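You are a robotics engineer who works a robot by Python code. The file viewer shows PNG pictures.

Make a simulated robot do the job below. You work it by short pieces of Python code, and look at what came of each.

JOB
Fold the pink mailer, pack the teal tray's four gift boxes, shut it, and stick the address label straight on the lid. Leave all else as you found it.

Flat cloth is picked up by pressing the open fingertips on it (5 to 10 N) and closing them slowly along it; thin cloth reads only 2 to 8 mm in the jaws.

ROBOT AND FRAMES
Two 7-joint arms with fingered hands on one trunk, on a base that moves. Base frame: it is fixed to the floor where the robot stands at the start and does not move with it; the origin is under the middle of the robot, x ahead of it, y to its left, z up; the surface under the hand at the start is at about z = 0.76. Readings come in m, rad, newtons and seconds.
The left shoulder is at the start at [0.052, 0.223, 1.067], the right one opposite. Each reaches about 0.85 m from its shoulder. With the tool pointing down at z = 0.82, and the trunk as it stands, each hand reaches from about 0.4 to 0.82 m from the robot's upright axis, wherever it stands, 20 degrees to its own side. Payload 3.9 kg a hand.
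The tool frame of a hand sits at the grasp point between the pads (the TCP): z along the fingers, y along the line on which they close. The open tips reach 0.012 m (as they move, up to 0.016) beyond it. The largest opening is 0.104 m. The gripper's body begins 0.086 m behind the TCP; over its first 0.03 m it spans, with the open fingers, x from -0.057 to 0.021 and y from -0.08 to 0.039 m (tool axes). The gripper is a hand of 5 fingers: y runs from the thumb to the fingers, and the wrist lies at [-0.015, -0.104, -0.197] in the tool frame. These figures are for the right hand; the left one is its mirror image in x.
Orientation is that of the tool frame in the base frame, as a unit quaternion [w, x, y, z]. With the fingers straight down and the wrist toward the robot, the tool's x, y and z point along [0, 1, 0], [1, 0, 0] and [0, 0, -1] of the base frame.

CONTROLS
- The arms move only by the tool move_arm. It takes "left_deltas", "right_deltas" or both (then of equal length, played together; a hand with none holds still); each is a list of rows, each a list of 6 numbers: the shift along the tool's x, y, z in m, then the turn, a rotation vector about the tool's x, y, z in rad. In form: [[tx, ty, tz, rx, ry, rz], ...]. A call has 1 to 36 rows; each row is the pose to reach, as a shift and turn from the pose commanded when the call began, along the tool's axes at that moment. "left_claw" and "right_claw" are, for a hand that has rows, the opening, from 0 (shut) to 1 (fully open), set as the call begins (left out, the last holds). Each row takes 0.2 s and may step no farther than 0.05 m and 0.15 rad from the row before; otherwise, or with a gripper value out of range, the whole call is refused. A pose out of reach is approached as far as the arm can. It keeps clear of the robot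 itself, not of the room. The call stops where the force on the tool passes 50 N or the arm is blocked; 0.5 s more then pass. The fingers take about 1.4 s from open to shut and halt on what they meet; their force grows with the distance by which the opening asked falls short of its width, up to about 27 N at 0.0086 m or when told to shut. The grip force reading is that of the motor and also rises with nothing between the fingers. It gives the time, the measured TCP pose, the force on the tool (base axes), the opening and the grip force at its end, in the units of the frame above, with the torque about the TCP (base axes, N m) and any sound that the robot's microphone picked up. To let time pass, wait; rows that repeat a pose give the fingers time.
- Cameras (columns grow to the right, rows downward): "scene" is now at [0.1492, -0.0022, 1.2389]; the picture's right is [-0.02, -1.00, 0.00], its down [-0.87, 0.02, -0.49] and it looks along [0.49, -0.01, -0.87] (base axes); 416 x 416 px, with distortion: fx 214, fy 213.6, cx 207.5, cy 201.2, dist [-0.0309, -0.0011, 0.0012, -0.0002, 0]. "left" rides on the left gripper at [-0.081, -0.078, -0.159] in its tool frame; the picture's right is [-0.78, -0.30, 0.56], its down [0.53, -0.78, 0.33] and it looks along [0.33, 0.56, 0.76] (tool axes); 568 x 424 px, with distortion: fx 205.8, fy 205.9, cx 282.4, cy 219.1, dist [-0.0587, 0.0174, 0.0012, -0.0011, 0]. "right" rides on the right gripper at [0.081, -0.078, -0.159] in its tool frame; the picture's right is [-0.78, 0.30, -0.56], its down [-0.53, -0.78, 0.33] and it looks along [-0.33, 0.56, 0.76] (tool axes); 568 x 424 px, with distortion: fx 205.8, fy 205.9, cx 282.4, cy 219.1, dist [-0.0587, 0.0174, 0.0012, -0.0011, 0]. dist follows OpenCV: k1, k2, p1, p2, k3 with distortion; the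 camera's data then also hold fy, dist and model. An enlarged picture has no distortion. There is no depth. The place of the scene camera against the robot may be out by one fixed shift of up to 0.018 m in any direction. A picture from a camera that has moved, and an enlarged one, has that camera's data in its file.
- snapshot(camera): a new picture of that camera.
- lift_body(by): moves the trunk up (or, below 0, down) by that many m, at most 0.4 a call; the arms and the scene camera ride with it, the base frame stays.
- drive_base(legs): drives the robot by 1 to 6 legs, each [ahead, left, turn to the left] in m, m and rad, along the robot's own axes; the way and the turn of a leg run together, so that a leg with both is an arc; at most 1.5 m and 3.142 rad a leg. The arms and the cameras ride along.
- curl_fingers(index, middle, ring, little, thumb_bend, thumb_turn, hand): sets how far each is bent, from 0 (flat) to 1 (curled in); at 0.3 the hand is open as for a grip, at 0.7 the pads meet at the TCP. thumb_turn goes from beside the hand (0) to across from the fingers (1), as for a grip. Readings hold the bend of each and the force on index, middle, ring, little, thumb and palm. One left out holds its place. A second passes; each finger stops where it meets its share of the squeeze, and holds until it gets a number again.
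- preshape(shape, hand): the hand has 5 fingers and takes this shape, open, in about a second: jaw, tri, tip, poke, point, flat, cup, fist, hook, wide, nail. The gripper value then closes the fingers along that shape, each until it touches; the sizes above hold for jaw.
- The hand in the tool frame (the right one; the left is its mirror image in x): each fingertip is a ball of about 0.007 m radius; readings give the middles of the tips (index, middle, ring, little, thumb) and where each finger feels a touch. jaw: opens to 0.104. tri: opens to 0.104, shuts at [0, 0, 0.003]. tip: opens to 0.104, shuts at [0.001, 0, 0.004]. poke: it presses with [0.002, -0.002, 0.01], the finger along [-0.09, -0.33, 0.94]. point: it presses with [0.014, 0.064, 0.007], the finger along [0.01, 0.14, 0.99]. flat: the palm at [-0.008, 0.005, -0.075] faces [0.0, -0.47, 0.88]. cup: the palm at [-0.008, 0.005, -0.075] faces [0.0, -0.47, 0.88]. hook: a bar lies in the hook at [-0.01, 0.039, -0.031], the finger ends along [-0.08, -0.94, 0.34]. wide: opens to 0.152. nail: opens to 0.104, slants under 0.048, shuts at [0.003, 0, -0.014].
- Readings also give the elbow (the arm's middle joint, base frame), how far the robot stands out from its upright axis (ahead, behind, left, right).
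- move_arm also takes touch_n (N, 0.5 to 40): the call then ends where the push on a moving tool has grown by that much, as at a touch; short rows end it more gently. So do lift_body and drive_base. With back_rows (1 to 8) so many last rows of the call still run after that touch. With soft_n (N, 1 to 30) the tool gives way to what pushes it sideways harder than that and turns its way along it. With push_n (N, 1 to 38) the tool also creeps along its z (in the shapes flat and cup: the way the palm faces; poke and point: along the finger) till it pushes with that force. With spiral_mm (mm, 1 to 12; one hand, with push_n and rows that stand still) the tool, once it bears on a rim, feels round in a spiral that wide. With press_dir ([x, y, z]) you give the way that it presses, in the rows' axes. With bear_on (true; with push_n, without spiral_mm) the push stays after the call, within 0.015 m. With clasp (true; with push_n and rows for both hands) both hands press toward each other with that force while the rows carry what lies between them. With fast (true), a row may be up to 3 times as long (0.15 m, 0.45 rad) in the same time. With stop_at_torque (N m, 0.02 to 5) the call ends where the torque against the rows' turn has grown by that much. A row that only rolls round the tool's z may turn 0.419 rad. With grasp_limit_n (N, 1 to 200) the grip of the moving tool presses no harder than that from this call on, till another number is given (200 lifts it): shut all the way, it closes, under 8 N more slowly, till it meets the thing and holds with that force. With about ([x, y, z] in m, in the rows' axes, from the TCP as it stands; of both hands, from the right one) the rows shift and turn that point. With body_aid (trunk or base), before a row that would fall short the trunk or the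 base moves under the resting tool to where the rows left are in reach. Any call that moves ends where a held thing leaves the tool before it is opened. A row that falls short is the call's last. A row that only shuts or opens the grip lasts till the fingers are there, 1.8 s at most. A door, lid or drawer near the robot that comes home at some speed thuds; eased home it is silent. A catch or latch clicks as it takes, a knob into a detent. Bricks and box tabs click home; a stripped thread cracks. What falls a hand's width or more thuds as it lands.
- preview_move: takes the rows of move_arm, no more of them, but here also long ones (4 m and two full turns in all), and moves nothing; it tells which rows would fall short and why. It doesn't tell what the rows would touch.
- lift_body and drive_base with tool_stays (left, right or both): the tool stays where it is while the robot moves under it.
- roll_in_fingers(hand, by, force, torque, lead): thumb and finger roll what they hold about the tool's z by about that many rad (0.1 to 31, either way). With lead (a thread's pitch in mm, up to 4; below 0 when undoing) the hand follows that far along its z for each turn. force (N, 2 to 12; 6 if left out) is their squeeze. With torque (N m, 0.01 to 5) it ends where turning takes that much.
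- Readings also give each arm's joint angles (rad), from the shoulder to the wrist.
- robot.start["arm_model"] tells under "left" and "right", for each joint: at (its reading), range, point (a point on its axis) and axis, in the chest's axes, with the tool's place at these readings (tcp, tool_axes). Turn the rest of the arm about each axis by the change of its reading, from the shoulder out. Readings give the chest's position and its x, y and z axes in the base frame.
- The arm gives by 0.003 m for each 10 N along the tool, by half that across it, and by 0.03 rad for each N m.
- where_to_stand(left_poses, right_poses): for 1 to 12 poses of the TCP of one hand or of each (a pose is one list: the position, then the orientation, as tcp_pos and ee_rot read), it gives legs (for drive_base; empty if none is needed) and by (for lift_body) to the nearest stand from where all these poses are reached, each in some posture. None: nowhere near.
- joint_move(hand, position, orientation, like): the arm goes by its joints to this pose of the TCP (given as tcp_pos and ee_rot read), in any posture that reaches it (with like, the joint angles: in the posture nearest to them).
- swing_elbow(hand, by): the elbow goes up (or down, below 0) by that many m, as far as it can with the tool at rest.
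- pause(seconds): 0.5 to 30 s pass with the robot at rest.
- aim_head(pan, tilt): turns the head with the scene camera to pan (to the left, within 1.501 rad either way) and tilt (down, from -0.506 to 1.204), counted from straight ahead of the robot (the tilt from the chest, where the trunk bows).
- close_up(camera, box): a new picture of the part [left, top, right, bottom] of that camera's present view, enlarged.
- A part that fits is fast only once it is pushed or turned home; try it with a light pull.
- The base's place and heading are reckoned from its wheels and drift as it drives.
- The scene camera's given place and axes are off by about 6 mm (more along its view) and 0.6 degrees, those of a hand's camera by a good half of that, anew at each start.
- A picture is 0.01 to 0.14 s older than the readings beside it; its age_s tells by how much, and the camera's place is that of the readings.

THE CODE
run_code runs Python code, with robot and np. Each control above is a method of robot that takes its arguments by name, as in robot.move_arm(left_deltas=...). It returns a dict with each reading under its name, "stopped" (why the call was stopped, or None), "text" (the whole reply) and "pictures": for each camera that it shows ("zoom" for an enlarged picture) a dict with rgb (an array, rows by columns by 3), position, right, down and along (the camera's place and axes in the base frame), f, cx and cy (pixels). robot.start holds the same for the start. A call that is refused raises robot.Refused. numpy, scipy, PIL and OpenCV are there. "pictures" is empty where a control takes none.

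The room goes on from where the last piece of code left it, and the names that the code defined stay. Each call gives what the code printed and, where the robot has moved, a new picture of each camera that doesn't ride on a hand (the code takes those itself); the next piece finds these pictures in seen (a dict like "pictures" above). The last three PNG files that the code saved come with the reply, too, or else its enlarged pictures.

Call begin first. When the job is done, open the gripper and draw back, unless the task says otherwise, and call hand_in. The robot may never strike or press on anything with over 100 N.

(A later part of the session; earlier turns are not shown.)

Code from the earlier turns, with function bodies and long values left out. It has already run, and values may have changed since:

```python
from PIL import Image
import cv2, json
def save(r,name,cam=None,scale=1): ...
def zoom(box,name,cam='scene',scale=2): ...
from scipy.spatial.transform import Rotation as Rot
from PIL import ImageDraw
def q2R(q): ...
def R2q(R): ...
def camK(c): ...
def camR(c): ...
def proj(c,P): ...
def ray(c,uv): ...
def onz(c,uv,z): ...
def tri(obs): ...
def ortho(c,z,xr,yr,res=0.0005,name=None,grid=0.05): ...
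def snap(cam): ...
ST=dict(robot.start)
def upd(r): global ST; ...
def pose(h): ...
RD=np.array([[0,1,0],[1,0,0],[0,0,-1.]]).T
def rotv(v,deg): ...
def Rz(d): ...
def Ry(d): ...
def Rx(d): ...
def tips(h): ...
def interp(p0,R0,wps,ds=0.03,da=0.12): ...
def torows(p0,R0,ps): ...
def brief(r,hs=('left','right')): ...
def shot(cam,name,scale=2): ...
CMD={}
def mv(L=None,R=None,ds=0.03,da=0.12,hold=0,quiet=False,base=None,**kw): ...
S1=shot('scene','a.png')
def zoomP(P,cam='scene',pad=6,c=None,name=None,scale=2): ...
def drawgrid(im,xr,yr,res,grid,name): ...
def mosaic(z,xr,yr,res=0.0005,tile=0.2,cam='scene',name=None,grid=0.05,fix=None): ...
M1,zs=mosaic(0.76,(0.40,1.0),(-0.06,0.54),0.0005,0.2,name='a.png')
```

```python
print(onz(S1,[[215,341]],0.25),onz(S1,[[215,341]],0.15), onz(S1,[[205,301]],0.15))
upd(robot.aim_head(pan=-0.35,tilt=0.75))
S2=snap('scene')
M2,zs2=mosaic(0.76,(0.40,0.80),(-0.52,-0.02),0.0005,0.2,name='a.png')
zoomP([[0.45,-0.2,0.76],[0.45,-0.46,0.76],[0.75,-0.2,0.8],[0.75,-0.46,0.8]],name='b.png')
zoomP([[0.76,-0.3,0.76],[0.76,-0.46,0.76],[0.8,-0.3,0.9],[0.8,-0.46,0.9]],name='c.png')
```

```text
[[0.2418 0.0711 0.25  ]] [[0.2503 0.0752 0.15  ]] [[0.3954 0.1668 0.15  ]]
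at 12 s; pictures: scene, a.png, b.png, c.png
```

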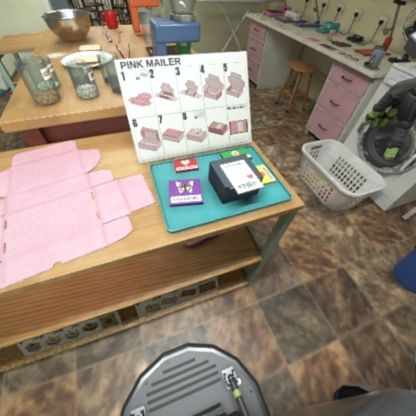

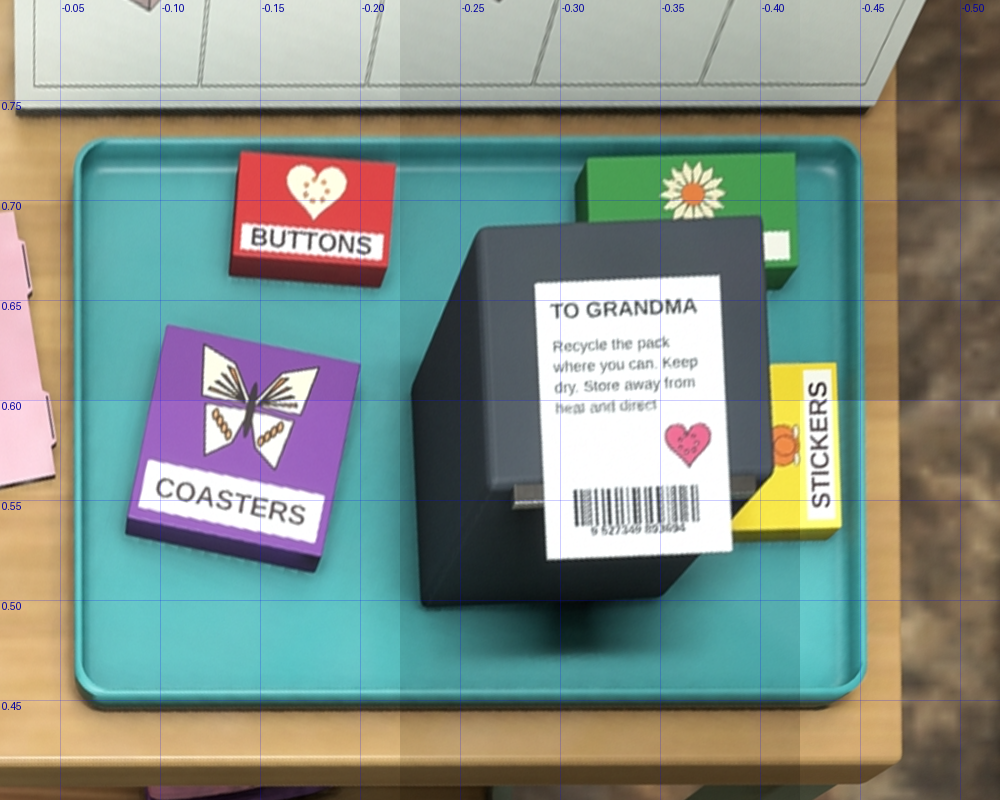

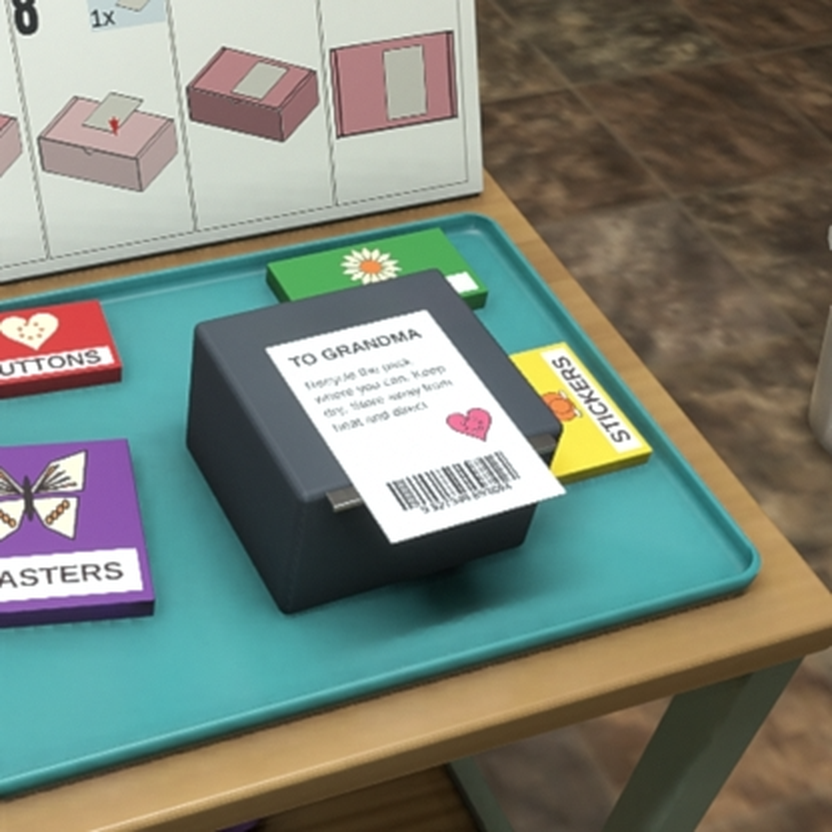

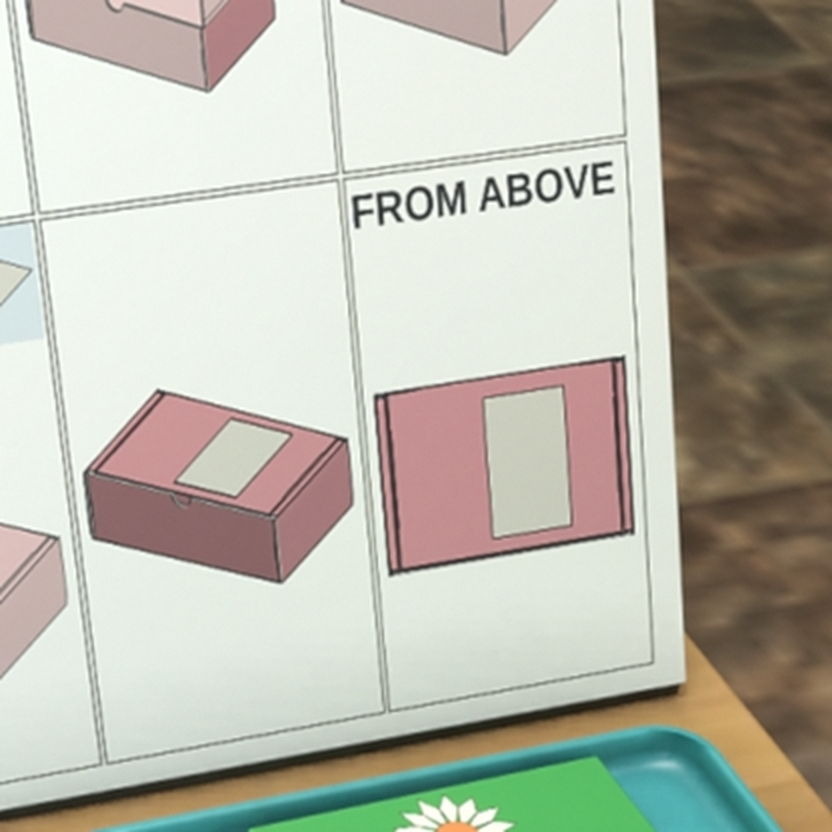

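```python
r=upd(robot.drive_base(legs=[[0.0,0.22,0.0]])); brief(r); print(ST['robot x, y, heading'],ST['chest position'])
upd(robot.aim_head(pan=0.0,tilt=0.75))
S3=shot('scene','a.png')
```

```text
left [0.3969 0.739  1.0195] F [-0.3, 0.7, 0.0] w 0.1039 ff [0.0, 0.0, 0.1, 0.0, 0.0, 0.1]
  right [ 0.3794 -0.2789  1.0219] F [0.4, -0.7, 0.1] w 0.1036 ff [0.0, 0.0, 0.1, 0.1, 0.0, 0.0]
[0.0012, 0.216, 0.002] [0.0121, 0.2187, 1.07]
at 16 s; pictures: scene, a.png
```

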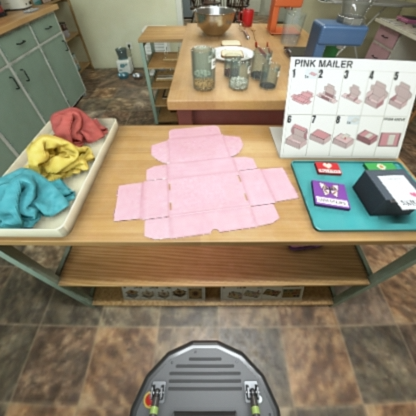

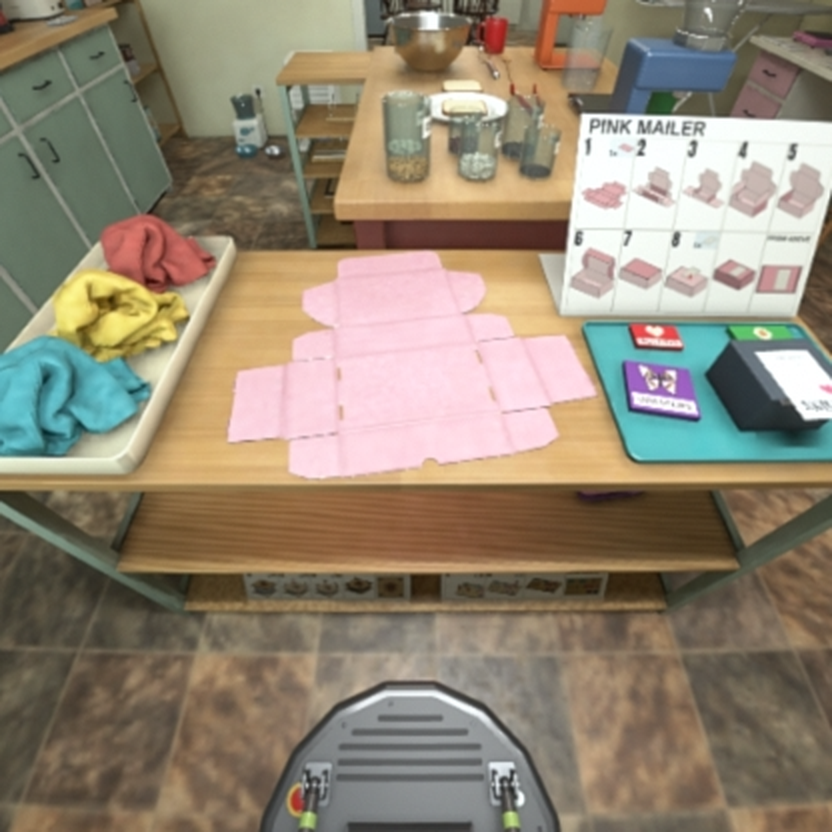

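```python
AM=robot.start['arm_model']
def chest():
    return np.array(ST['chest position'],float), np.array(ST['chest axes'],float).T
def fk(h,q,pts=False):
    m=AM[h]; R=np.eye(3); t=np.zeros(3); P=[];A=[]
    for i in range(7):
        a=np.array(m['axis'][i]); a=a/np.linalg.norm(a); p=np.array(m['point'][i])
        P.append(R@p+t); A.append(R@a)
        Ri=Rot.from_rotvec(a*(q[i]-m['at'][i])).as_matrix()
        t=R@(p-Ri@p)+t; R=R@Ri
    cp,cR=chest()
    p=cp+cR@(R@np.array(m['tcp'])+t); Rt=cR@R@np.array(m['tool_axes']).T
    if pts: return p,Rt,np.array(P)@cR.T+cp,np.array(A)@cR.T
    return p,Rt
for h in('left','right'):
    p,R=fk(h,ST[h+'_joint angles']); print(p,pose(h)[0],Rot.from_matrix(R.T@pose(h)[1]).as_rotvec(),ST[h+'_joint angles'])
def pv(h,wps,ds=0.3,da=1.0):
    if isinstance(wps,tuple): wps=[wps]
    p0,R0=pose(h); rows=torows(p0,R0,interp(p0,R0,wps,ds,da))
    t=robot.preview_move(**{h+'_deltas':rows})['text']; print(h,t.split('\n'+h+' fingertips')[0]); return t
pv('right',([0.52,0.2,1.0],Rz(90)@RD))
pv('right',([0.52,0.2,1.0],Rz(90)@Ry(-30)@RD))
```

```text
[0.3953 0.7388 1.0219] [0.3979 0.7385 1.0205] [ 0.0024 -0.0003  0.0012] [1.342, 1.681, -0.707, 1.944, 1.326, -1.55, 0.756]
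[ 0.3778 -0.2792  1.0214] [ 0.3792 -0.2802  1.0207] [0.0005 0.0015 0.0024] [0.97, 1.876, -0.452, 2.049, 1.459, -1.379, 0.853]
right every row is in reach
right every row is in reach
at 16 s; pictures: scene
```

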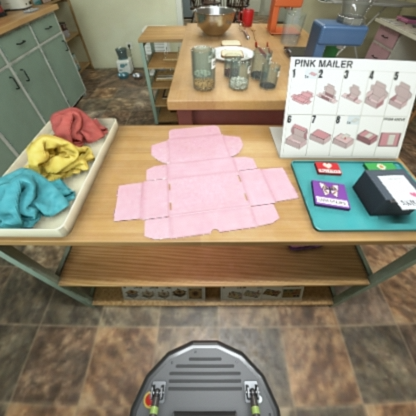

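```python
Rside=Ry(25)@Rz(90)@RD
t=pv('right',[([0.45,0.0,1.02],Rz(30)@RD),([0.50,0.22,1.0],Rside)])
if 'every row' in t:
    mv(R=[([0.45,0.0,1.02],Rz(30)@RD),([0.50,0.22,1.0],Rside)],ds=0.04)
    upd(robot.aim_head(pan=0.0,tilt=0.45))
    shot('scene','a.png')
print(ST['right_joint angles'],ST['right_elbow'])
```

```text
right every row is in reach
right joints allow a turn about the tool's z of: [2.793, -0.524]
  right [0.4997 0.22   0.9988] F [-0.8, 0.4, 0.1] w 0.1037 ff [0.1, 0.0, 0.0, 0.1, 0.0, 0.0]
[1.599, 0.18, -0.883, 1.049, 1.857, -1.796, -0.433] [0.3795, -0.0492, 1.0364]
at 22 s; pictures: scene, a.png
```

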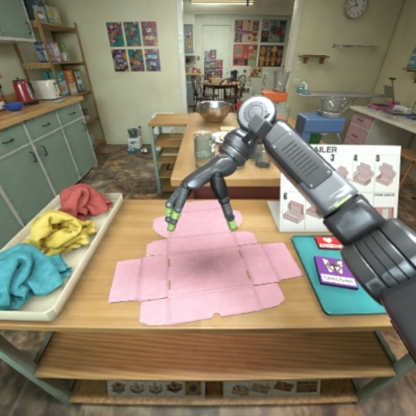

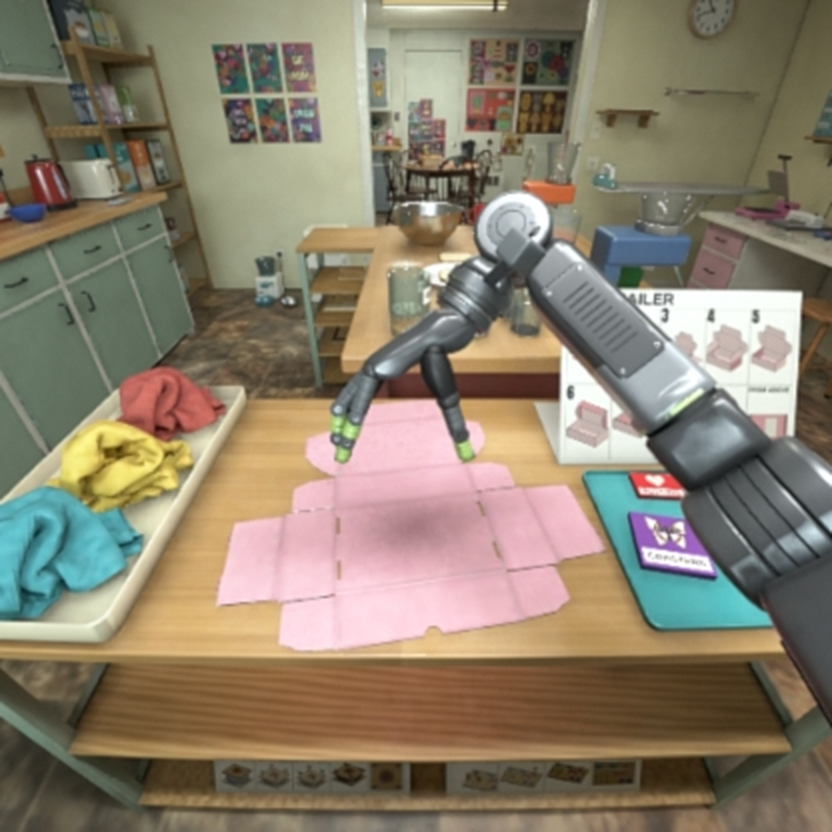

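```python
def planeview(c,o,ax_u,ax_v,ur,vr,res=0.0005,grid=0.02):
    us=np.arange(ur[0],ur[1],res); vs=np.arange(vr[0],vr[1],res)
    V,U=np.meshgrid(vs,us,indexing='ij'); P=np.array(o)+U.reshape(-1,1)*np.array(ax_u)+V.reshape(-1,1)*np.array(ax_v)
    uv=proj(c,P); im=cv2.remap(c['rgb'],uv[:,0].reshape(U.shape).astype(np.float32),uv[:,1].reshape(U.shape).astype(np.float32),cv2.INTER_CUBIC)
    I=Image.fromarray(im); d=ImageDraw.Draw(I,'RGBA')
    if grid:
        for u in np.arange(np.ceil(ur[0]/grid)*grid,ur[1],grid):
            x=(u-ur[0])/res; d.line([(x,0),(x,I.height)],fill=(0,0,255,50)); d.text((x+1,1),'%d'%round(u*1000),fill=(0,0,160,255))
        for v in np.arange(np.ceil(vr[0]/grid)*grid,vr[1],grid):
            y=(v-vr[0])/res; d.line([(0,y),(I.width,y)],fill=(0,0,255,50)); d.text((1,y),'%d'%round(v*1000),fill=(0,0,160,255))
    return I
def montage(ims,cols,name):
    w=max(i.width for i in ims);h=max(i.height for i in ims); rows=(len(ims)+cols-1)//cols
    M=Image.new('RGB',(w*cols,h*rows))
    for k,i in enumerate(ims): M.paste(i,((k%cols)*w,(k//cols)*h))
    M.save(name)
def grip(h,val,n=8,**kw):
    return upd(robot.move_arm(**{h+'_deltas':[[0]*6]*n,h+'_claw':val},**kw))
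HS={}
def handpic(label):
    p,R=pose('right')
    z=zoomP([p+R@np.array([0,a,b]) for a in(-0.11,0.12) for b in(-0.17,0.03)],pad=2)
    I=planeview(z,p,R[:,1],R[:,2],(-0.11,0.12),(-0.17,0.03)); d=ImageDraw.Draw(I); d.text((30,20),label,fill=(255,0,0))
    for t in tips('right'):
        v=t-z['position']; s=-((z['position']-p)@R[:,0])/(v@R[:,0]); l=R.T@(z['position']+s*v-p)
        u,w=(l[1]+0.11)/0.0005,(l[2]+0.17)/0.0005; d.ellipse([u-14,w-14,u+14,w+14],outline=(255,0,0))
    HS[label]=(z,p,R,ST['right_fingertips'],ST['right_bend']); print(label,ST['right_fingertips'],ST['right_bend'],ST['right_gripper_width'])
    return I
ims=[handpic('jaw open')]
grip('right',0.0,1); ims.append(handpic('jaw shut'))
for s in('poke','point','flat','hook'):
    upd(robot.preshape(shape=s,hand='right')); ims.append(handpic(s))
montage(ims,3,'a.png')
ims=[]
upd(robot.preshape(shape='nail',hand='right')); ims.append(handpic('nail open'))
grip('right',0.4,1); ims.append(handpic('nail .4'))
grip('right',0.0,1); ims.append(handpic('nail shut'))
upd(robot.preshape(shape='tip',hand='right')); grip('right',0.0,1); ims.append(handpic('tip shut'))
upd(robot.preshape(shape='wide',hand='right')); ims.append(handpic('wide'))
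upd(robot.preshape(shape='fist',hand='right')); ims.append(handpic('fist'))
montage(ims,3,'b.png')
```

```text
jaw open [[0.0058, 0.0583, 0.0035], [-0.011, 0.059, 0.0042], [-0.0284, 0.0592, 0.0], [-0.0433, 0.0569, -0.0193], [0.0, -0.0594, 0.0023]] [0.3, 0.3, 0.3, 0.3, 0.3, 0.97] 0.1037
jaw shut [[0.0061, 0.0035, 0.0039], [-0.011, 0.0029, 0.004], [-0.0271, 0.004, -0.0002], [-0.0431, 0.0059, -0.012], [-0.0004, -0.0065, 0.0034]] [0.69, 0.71, 0.71, 0.71, 0.7, 1.0] 0.0
poke [[0.0, 0.0116, 0.006], [-0.0091, -0.0036, -0.0453], [-0.0246, -0.0069, -0.0516], [-0.0394, -0.0087, -0.0556], [0.0361, 0.0392, -0.0298]] [0.6, 0.92, 0.92, 0.92, 0.0, 0.09] 0.0
point [[0.0134, 0.0638, -0.0014], [-0.0095, -0.0084, -0.0515], [-0.0246, -0.0113, -0.0586], [-0.0373, -0.0113, -0.0598], [0.0184, 0.0326, -0.0262]] [0.28, 0.96, 0.97, 0.96, 0.97, 0.58] 0.0
flat [[0.0122, 0.0949, -0.0225], [-0.0097, 0.0967, -0.0106], [-0.0322, 0.0882, -0.0147], [-0.0564, 0.0683, -0.0288], [0.0401, 0.0554, -0.0474]] [0.01, 0.07, 0.09, 0.13, 0.33, 0.22] 0.096
hook [[0.0082, 0.036, -0.0138], [-0.0104, 0.0412, -0.008], [-0.0282, 0.0359, -0.014], [-0.0483, 0.0258, -0.0281], [0.0476, 0.0495, -0.0418]] [0.55, 0.48, 0.53, 0.61, 0.77, 0.11] 0.04
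nail open [[0.001, 0.0567, 0.0029], [-0.0079, -0.0033, -0.0451], [-0.0265, -0.0075, -0.0498], [-0.0371, -0.0071, -0.057], [0.0059, -0.0556, 0.0029]] [0.32, 0.91, 0.92, 0.93, 0.32, 0.91] 0.0971
nail .4 [[0.0023, 0.0263, -0.0137], [-0.0093, -0.0033, -0.0466], [-0.0249, -0.0068, -0.0544], [-0.0362, -0.0071, -0.062], [0.0025, -0.0277, -0.015]] [0.64, 0.93, 0.95, 0.96, 0.42, 1.0] 0.0419
nail shut [[0.0034, 0.0048, -0.0128], [-0.0093, -0.0033, -0.0466], [-0.0249, -0.0068, -0.0544], [-0.0368, -0.0077, -0.0606], [0.0016, -0.007, -0.0141]] [0.76, 0.93, 0.95, 0.96, 0.52, 1.0] 0.0001
tip shut [[0.0018, 0.0041, 0.003], [-0.0093, -0.0033, -0.0466], [-0.0253, -0.007, -0.0564], [-0.036, -0.0081, -0.0618], [-0.0001, -0.0071, 0.0025]] [0.7, 0.93, 0.95, 0.96, 0.7, 1.0] 0.0
wide [[0.0037, 0.0802, -0.0128], [-0.0118, 0.0801, -0.0122], [-0.0272, 0.0759, -0.0123], [-0.0461, 0.0689, -0.0291], [-0.002, -0.079, -0.0103]] [0.16, 0.18, 0.19, 0.13, 0.0, 1.0] 0.1463
fist [[0.0071, -0.0049, -0.0503], [-0.0103, -0.007, -0.0541], [-0.0246, -0.0105, -0.0595], [-0.0381, -0.0102, -0.0608], [0.0311, 0.0322, -0.0217]] [0.95, 0.98, 0.98, 0.96, 0.0, 0.33] 0.0002
at 44 s; pictures: scene, a.png, b.png
```

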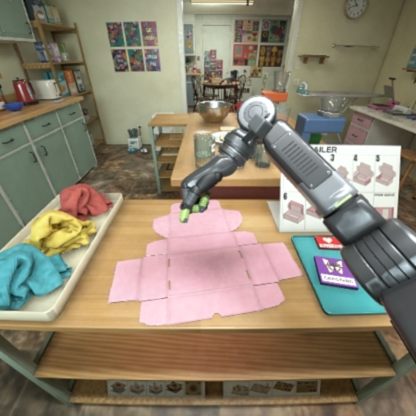

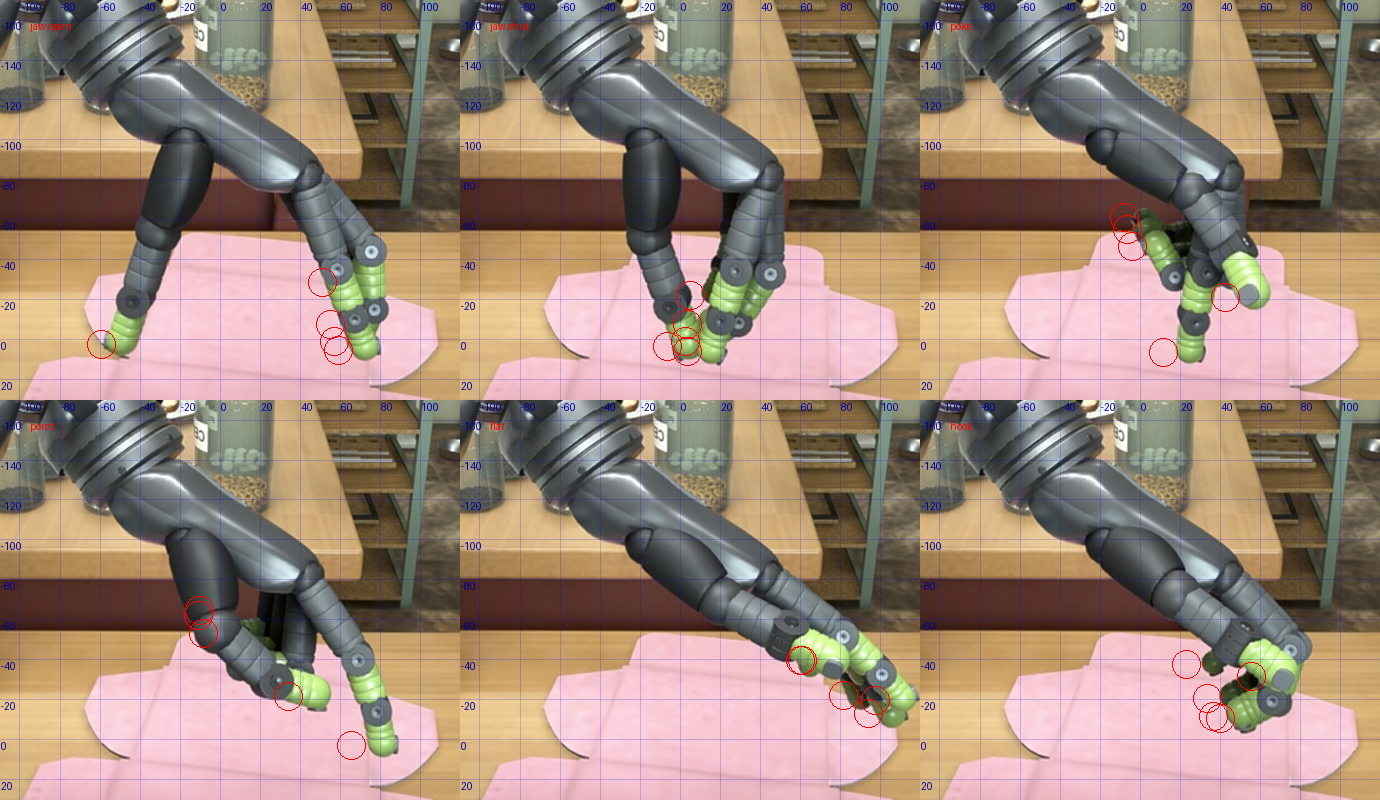

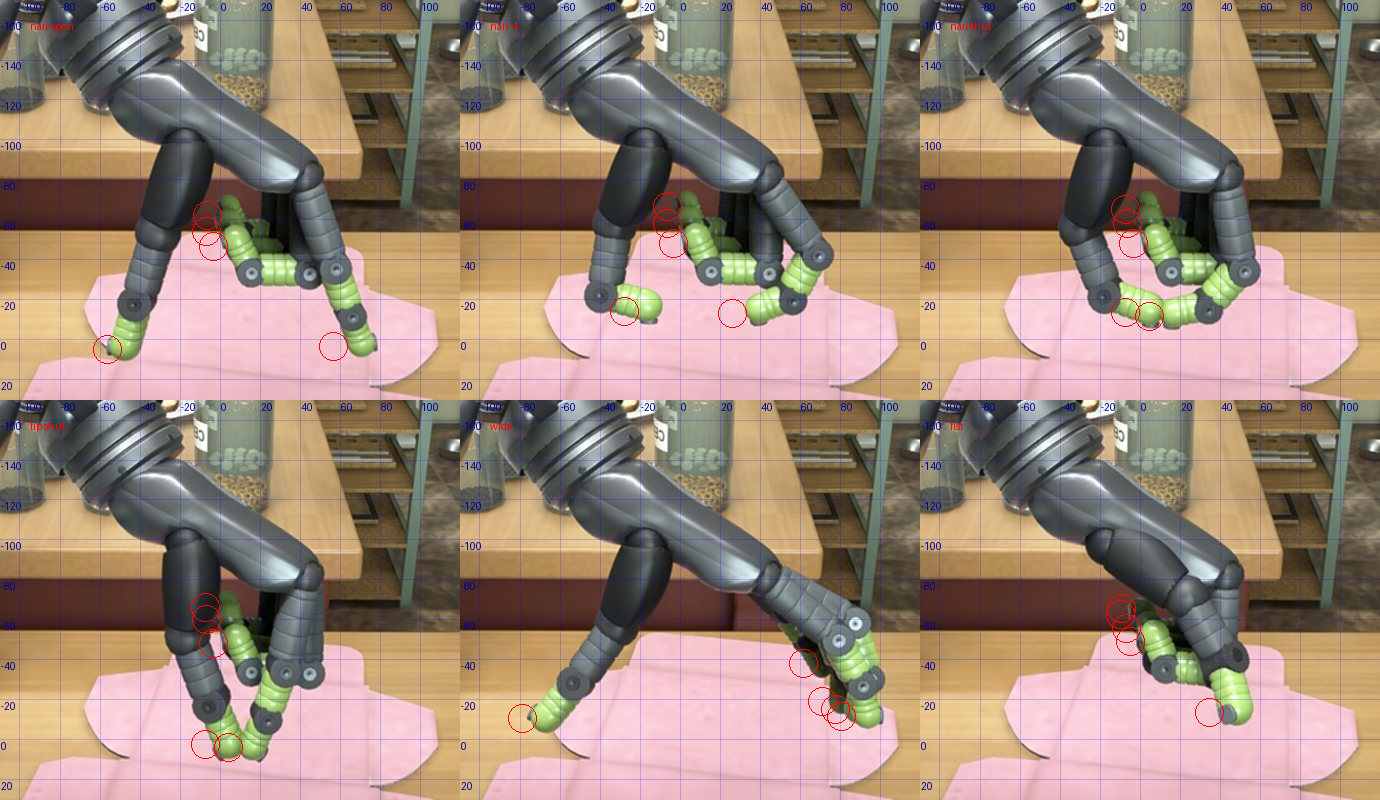

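```python
CAL=[]
upd(robot.preshape(shape='fist',hand='left'))
def mir(p,R,y0=0.2187):
    M=np.diag([1,-1,1.]); return np.array([p[0],2*y0-p[1],p[2]]), M@R@np.diag([-1,1,1.])
posesR=[([0.50,0.22,0.98],Rz(80)@RD),([0.56,0.10,0.95],Rz(45)@Ry(-25)@RD),([0.58,0.05,0.92],Rz(10)@Ry(-10)@RD),([0.55,0.20,0.92],Rz(-10)@RD),
        ([0.55,0.15,1.0],Rz(0)@Ry(-35)@RD),([0.50,0.0,0.95],Rz(20)@Rx(25)@Ry(-25)@RD),([0.52,-0.05,0.98],Rz(-25)@Ry(-10)@RD),([0.48,0.02,1.0],Rz(30)@Rx(-20)@Ry(-20)@RD),([0.40,-0.25,1.02],Rz(-20)@RD)]
for p,R in posesR:
    t=pv('right',(p,R))
    if 'every row' in t:
        mv(R=(p,R),ds=0.045,da=0.14,hold=2,quiet=True); upd(robot.pause(seconds=0.5))
        c=snap('right'); c['cam']='right'; CAL.append(c)
montage([Image.fromarray(c['rgb']) for c in CAL],3,'a.png')
```

```text
right every row is in reach
right every row is in reach
right every row is in reach
right every row is in reach
right every row is in reach
right every row is in reach
right every row is in reach
right every row is in reach
right every row is in reach
at 68 s; pictures: scene, a.png
```

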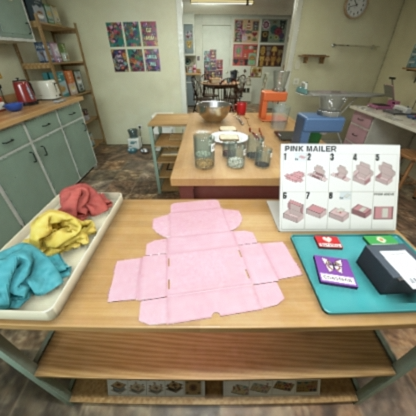

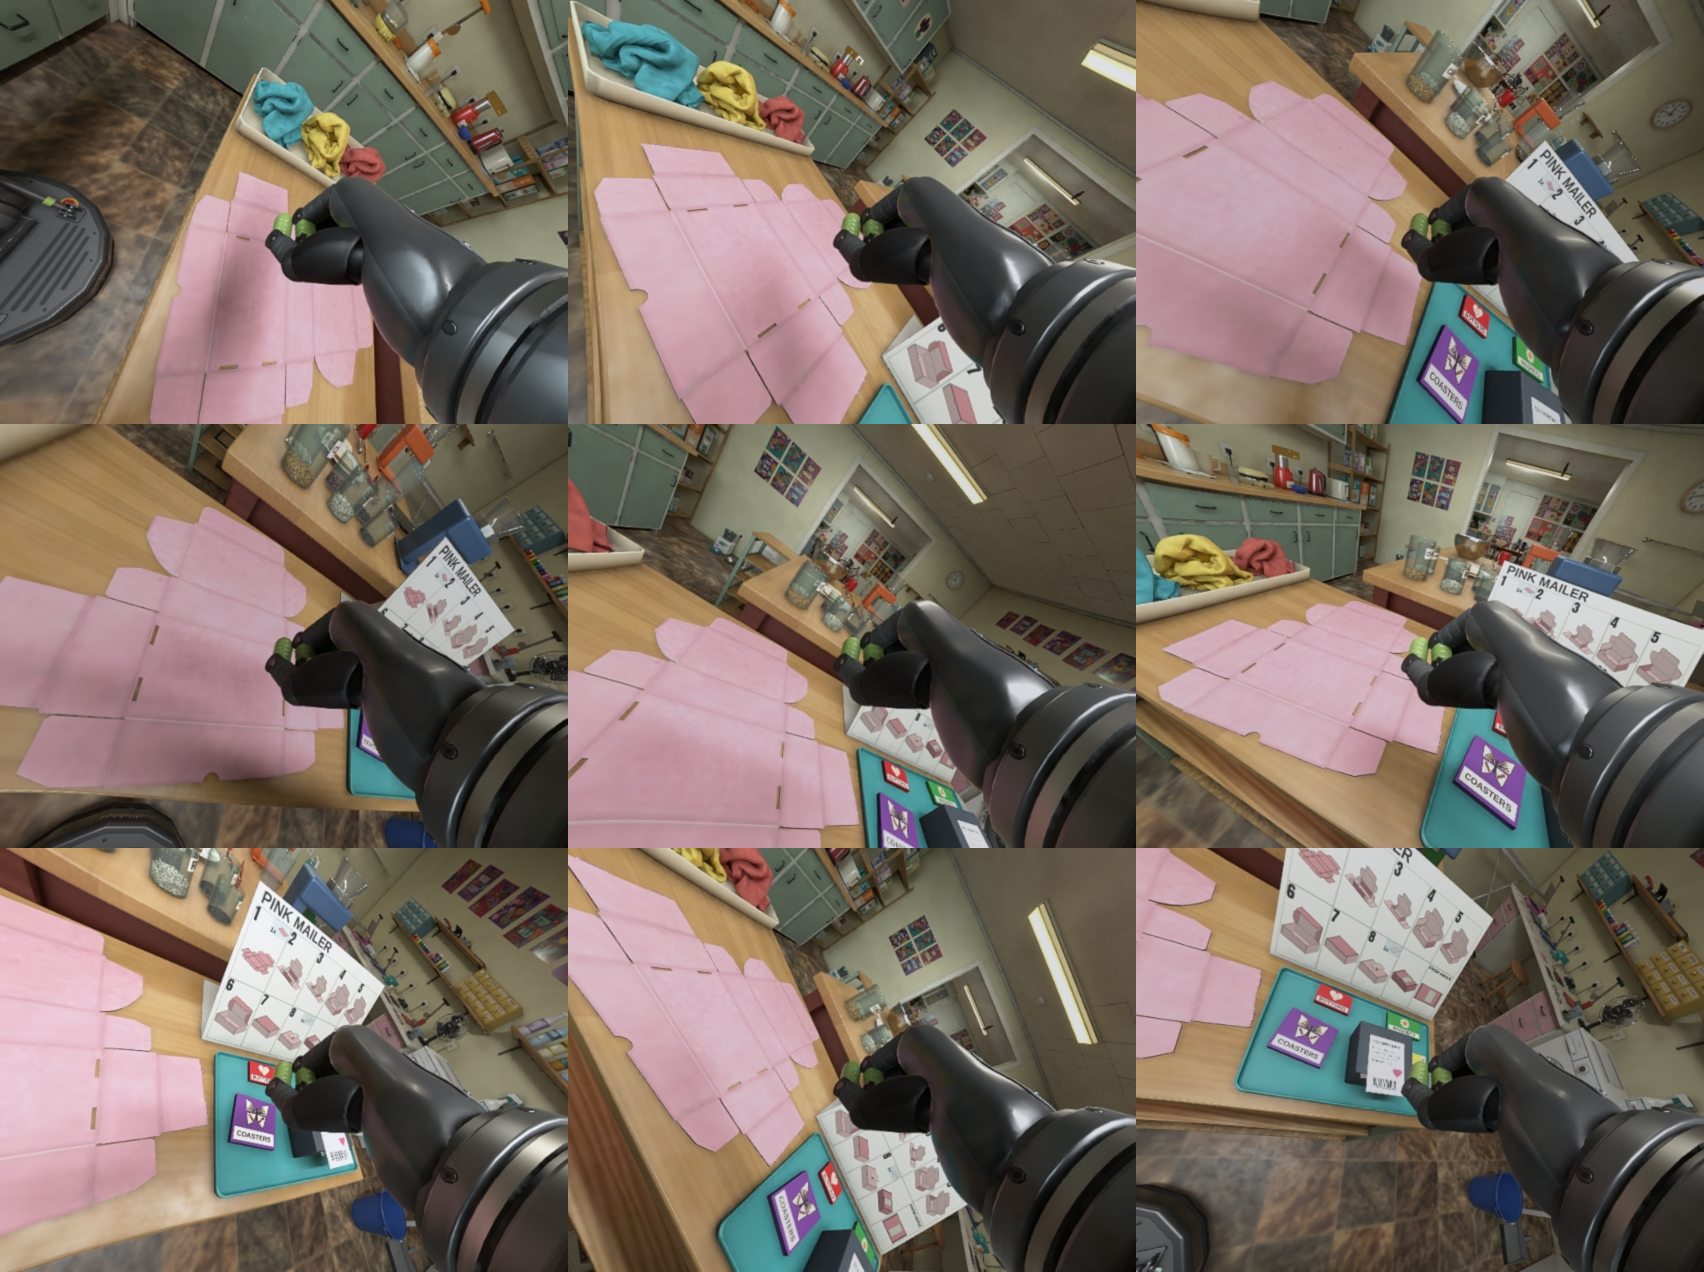

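```python
posesL=[([0.50,0.45,1.0],Rz(0)@RD),([0.50,0.30,0.98],Rz(-70)@RD),([0.56,0.30,0.95],Rz(-45)@Ry(-25)@RD),([0.58,0.30,0.92],Rz(-10)@Ry(-10)@RD),([0.55,0.15,0.93],Rz(0)@RD),
        ([0.55,0.2,1.0],Rz(-20)@Ry(-35)@RD),([0.50,0.35,0.95],Rz(-20)@Rx(-25)@Ry(-25)@RD),([0.52,0.42,0.98],Rz(20)@Ry(-10)@RD),([0.48,0.35,1.0],Rz(-30)@Rx(20)@Ry(-20)@RD),([0.40,0.68,1.02],Rz(15)@RD)]
n0=len(CAL)
for p,R in posesL:
    t=pv('left',(p,R))
    if 'every row' in t:
        mv(L=(p,R),ds=0.045,da=0.14,hold=2,quiet=True); upd(robot.pause(seconds=0.5))
        c=snap('left'); c['cam']='left'; CAL.append(c)
for pan,tilt in[(0,0.45),(-0.4,0.6),(0.3,0.6),(0,0.9),(0,0.7)]:
    upd(robot.aim_head(pan=pan,tilt=tilt)); upd(robot.pause(seconds=0.5)); c=snap('scene'); c['cam']='scene'; CAL.append(c)
montage([Image.fromarray(c['rgb']) for c in CAL[n0:n0+9]],3,'a.png')
```

```text
left every row is in reach
left every row is in reach
left every row is in reach
left every row is in reach
left every row is in reach
left every row is in reach
left every row is in reach
left every row is in reach
left every row is in reach
left every row is in reach
at 101 s; pictures: scene, a.png
```

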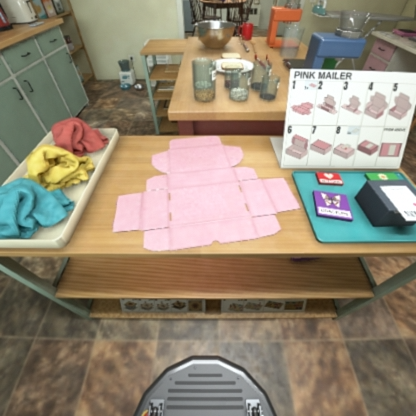

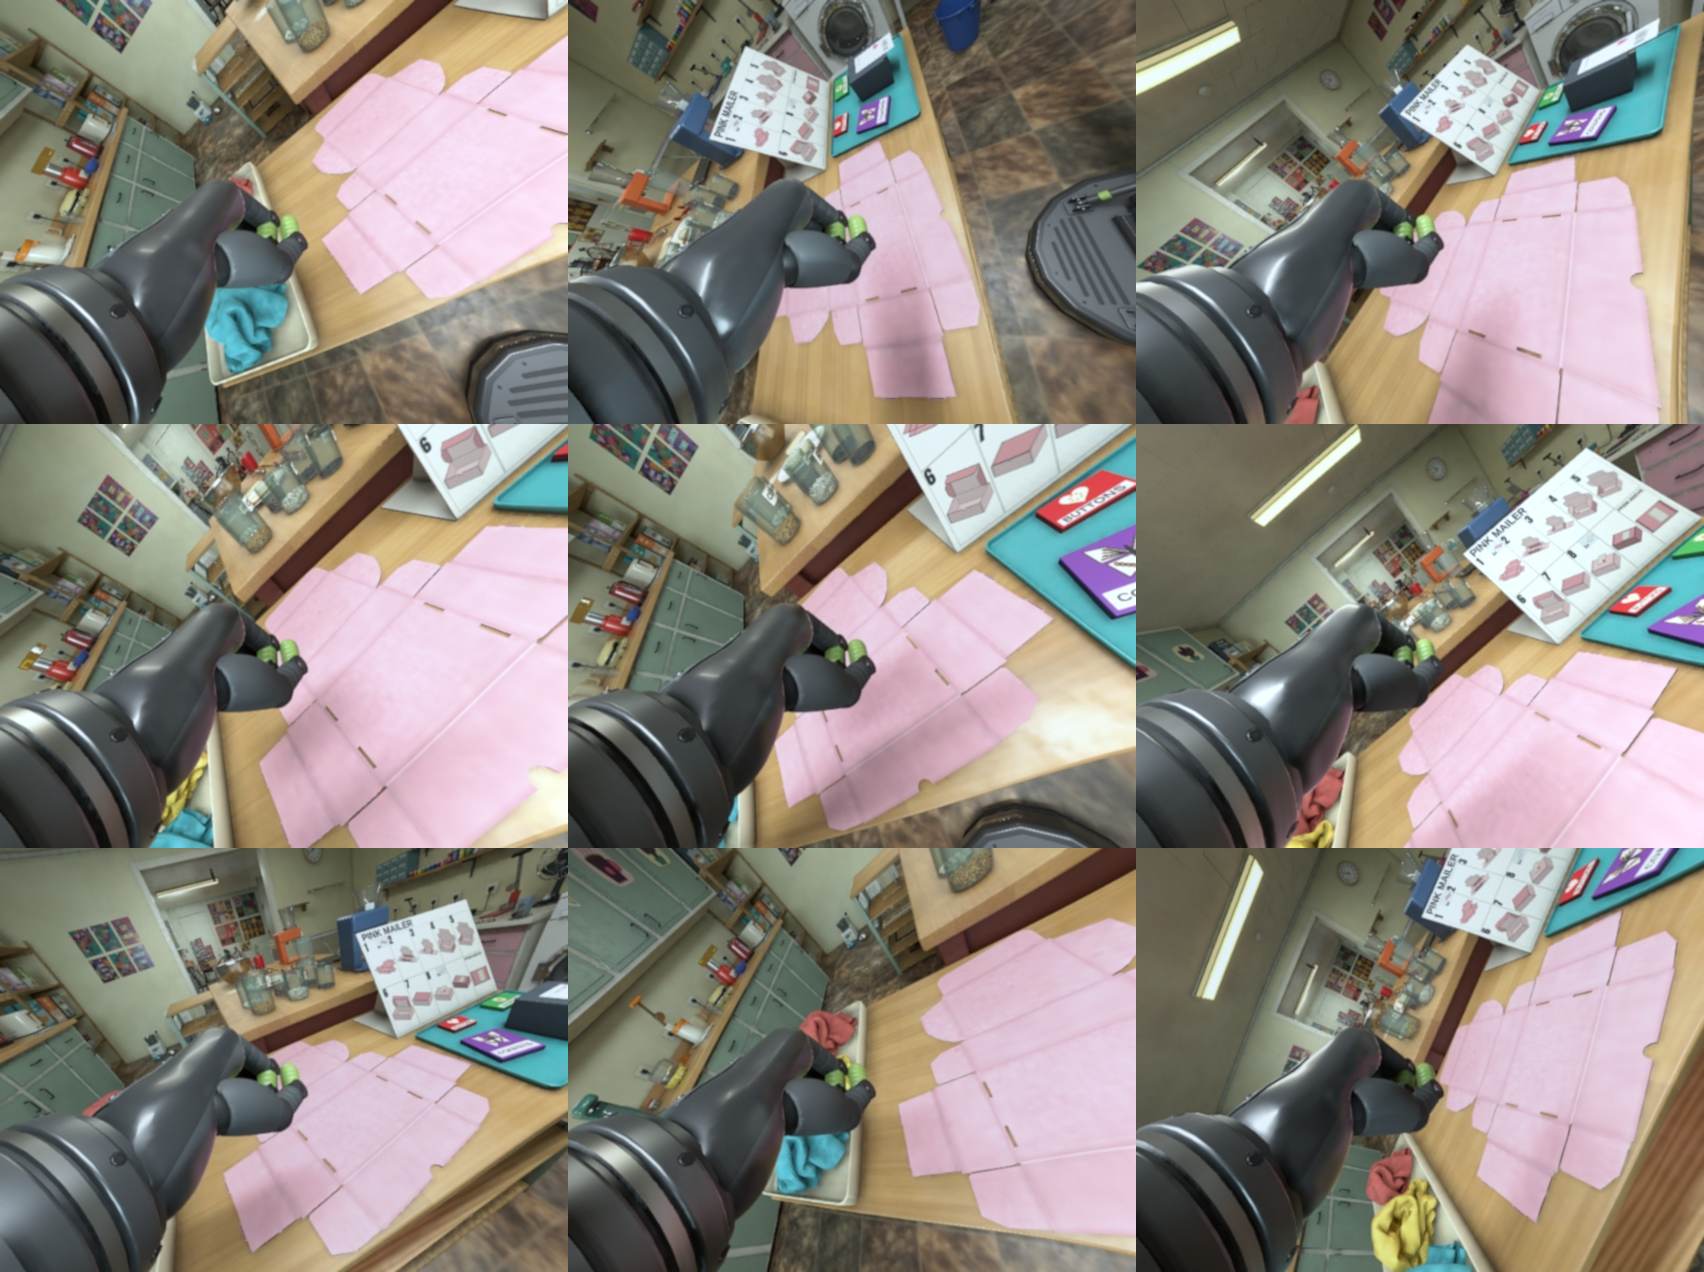

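```python
from scipy.optimize import least_squares
sift=cv2.SIFT_create(contrastThreshold=0.015)
def handmask(cam,shape):
    m=np.full(shape,255,np.uint8)
    if cam=='scene': m[340:,100:300]=0; return m
    poly=np.array([[255,205],[330,170],[380,175],[480,250],[568,255],[568,424],[405,424],[400,330],[350,295],[255,290]])
    if cam=='left': poly[:,0]=568-poly[:,0]
    cv2.fillPoly(m,[poly],0); return m
FE=[]
for c in CAL:
    g=cv2.cvtColor(c['rgb'],cv2.COLOR_RGB2GRAY); m=handmask(c['cam'],g.shape)
    g2=cv2.resize(g,None,fx=2,fy=2,interpolation=cv2.INTER_CUBIC); m2=cv2.resize(m,None,fx=2,fy=2,interpolation=cv2.INTER_NEAREST)
    k,d=sift.detectAndCompute(g2,m2); d=np.sqrt(d/d.sum(1,keepdims=True))
    uv=(np.array([x.pt for x in k])-0.25-0.5)/2
    FE.append((uv,d,ray(c,uv)@camR(c).T))
bf=cv2.BFMatcher(); PM=[]
for i in range(len(CAL)):
    for j in range(i+1,len(CAL)):
        ms=[m for m,n in bf.knnMatch(FE[i][1],FE[j][1],k=2) if m.distance<0.72*n.distance]
        if not ms: continue
        a=FE[i][2][[m.queryIdx for m in ms]]; b=FE[j][2][[m.trainIdx for m in ms]]
        PM.append((i,j,a,b))
def corr(c,x,cam=None):
    cam=cam or c['cam']; k={'left':0,'right':6,'scene':12}[cam]
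    Rc=camR(c).T; p=np.array(c['position'])+Rc@x[k:k+3]
    if cam=='scene': p=p+x[18:21]
    return p,Rc@Rot.from_rotvec(x[k+3:k+6]).as_matrix()
def res(x,PM,per=False):
    C=[corr(c,x) for c in CAL]; out=[]
    if per:
        e=x[21:].reshape(-1,6); C=[(p+d[:3],Rot.from_rotvec(d[3:]).as_matrix()@R) for (p,R),d in zip(C,e)]
    for i,j,a,b in PM:
        u=a@C[i][1].T; v=b@C[j][1].T; t=C[j][0]-C[i][0]; t=t/np.linalg.norm(t)
        n1=np.cross(t,u); n2=np.cross(t,v); out.append((n1*v).sum(1)/np.sqrt((n1**2).sum(1)+(n2**2).sum(1)+1e-6)*210)
    return out
x=np.zeros(21); sig=np.r_[[.003]*3,[.007]*3,[.003]*3,[.007]*3,[.006]*3,[.012]*3,[.012]*3]
P2=[m for m in PM if not(CAL[m[0]]['cam']=='scene' and CAL[m[1]]['cam']=='scene')]
for th in(8,3,1.5,1.0):
    rs=res(x,P2); Q=[(i,j,a[abs(r)<th],b[abs(r)<th]) for (i,j,a,b),r in zip(P2,rs) if (abs(r)<th).sum()>3]
    s=least_squares(lambda x:np.r_[np.concatenate(res(x,Q)),x/sig*0.5],x,loss='soft_l1',f_scale=0.4,x_scale=sig); x=s.x
    r=np.concatenate(res(x,Q)); print(th,len(r),np.median(abs(r)),r.std())
print(x.reshape(-1,3)*1000)
cov=np.linalg.inv(s.jac.T@s.jac)*0.4**2; print(np.sqrt(np.diag(cov)).reshape(-1,3)*1000)
XC=x.copy()
```

```text
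8 26658 0.18552029951816945 0.9137965365487886
3 26135 0.18138266848855322 0.4262702664398329
1.5 25742 0.17773734462243387 0.3340153696700322
1.0 25298 0.1736546816010225 0.2973646912361472
[[ -2.4914  -0.3718   3.2963]
 [ -1.8881  -4.8451   6.0094]
 [ -0.5406   1.2805   3.1458]
 [ -3.4804  -2.0371   1.7518]
 [ -2.0571   3.0995   3.9661]
 [  5.5028   0.8076   3.1574]
 [  1.5412 -13.1957  -3.0852]]
[[0.1223 0.1078 0.0985]
 [0.1244 0.1248 0.1009]
 [0.1102 0.104  0.0825]
 [0.1174 0.119  0.0995]
 [0.372  0.5364 0.2887]
 [0.1551 0.1272 0.1   ]
 [0.3083 0.3556 0.5446]]
at 101 s; pictures: none, as the robot has not moved
```

```python
def fixc(c,cam):
    p,R=corr(c,XC,cam); d=dict(c); d['position']=p; d['right'],d['down'],d['along']=R.T; d['cam']=cam; return d
def snapraw(cam): return robot.snapshot(camera=cam)['pictures'][cam]
def snap(cam): return fixc(snapraw(cam),cam)
def shot(cam,name,scale=2):
    c=snap(cam); Image.fromarray(c['rgb']).resize((int(c['rgb'].shape[1]*scale),int(c['rgb'].shape[0]*scale)),Image.LANCZOS).save(name); return c
def zoomP(P,cam='scene',pad=6,c=None,name=None,scale=2):
    c=c or snap(cam); uv=proj(c,P); H,W=c['rgb'].shape[:2]
    lo=uv.min(0)-pad; hi=uv.max(0)+pad
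    box=[int(np.clip(lo[0],0,W-20)),int(np.clip(lo[1],0,H-20)),int(np.clip(hi[0],20,W)),int(np.clip(hi[1],20,H))]
    r=robot.close_up(camera=cam,box=box); z=fixc(r['pictures']['zoom'],cam)
    if name: save(r,name,'zoom',scale)
    return z
CF=[fixc(c,c['cam']) for c in CAL]
M3,zs3=mosaic(0.762,(0.40,1.0),(-0.08,0.52),0.0005,0.2,name='a.png')
```

```text
at 101 s; pictures: a.png
```

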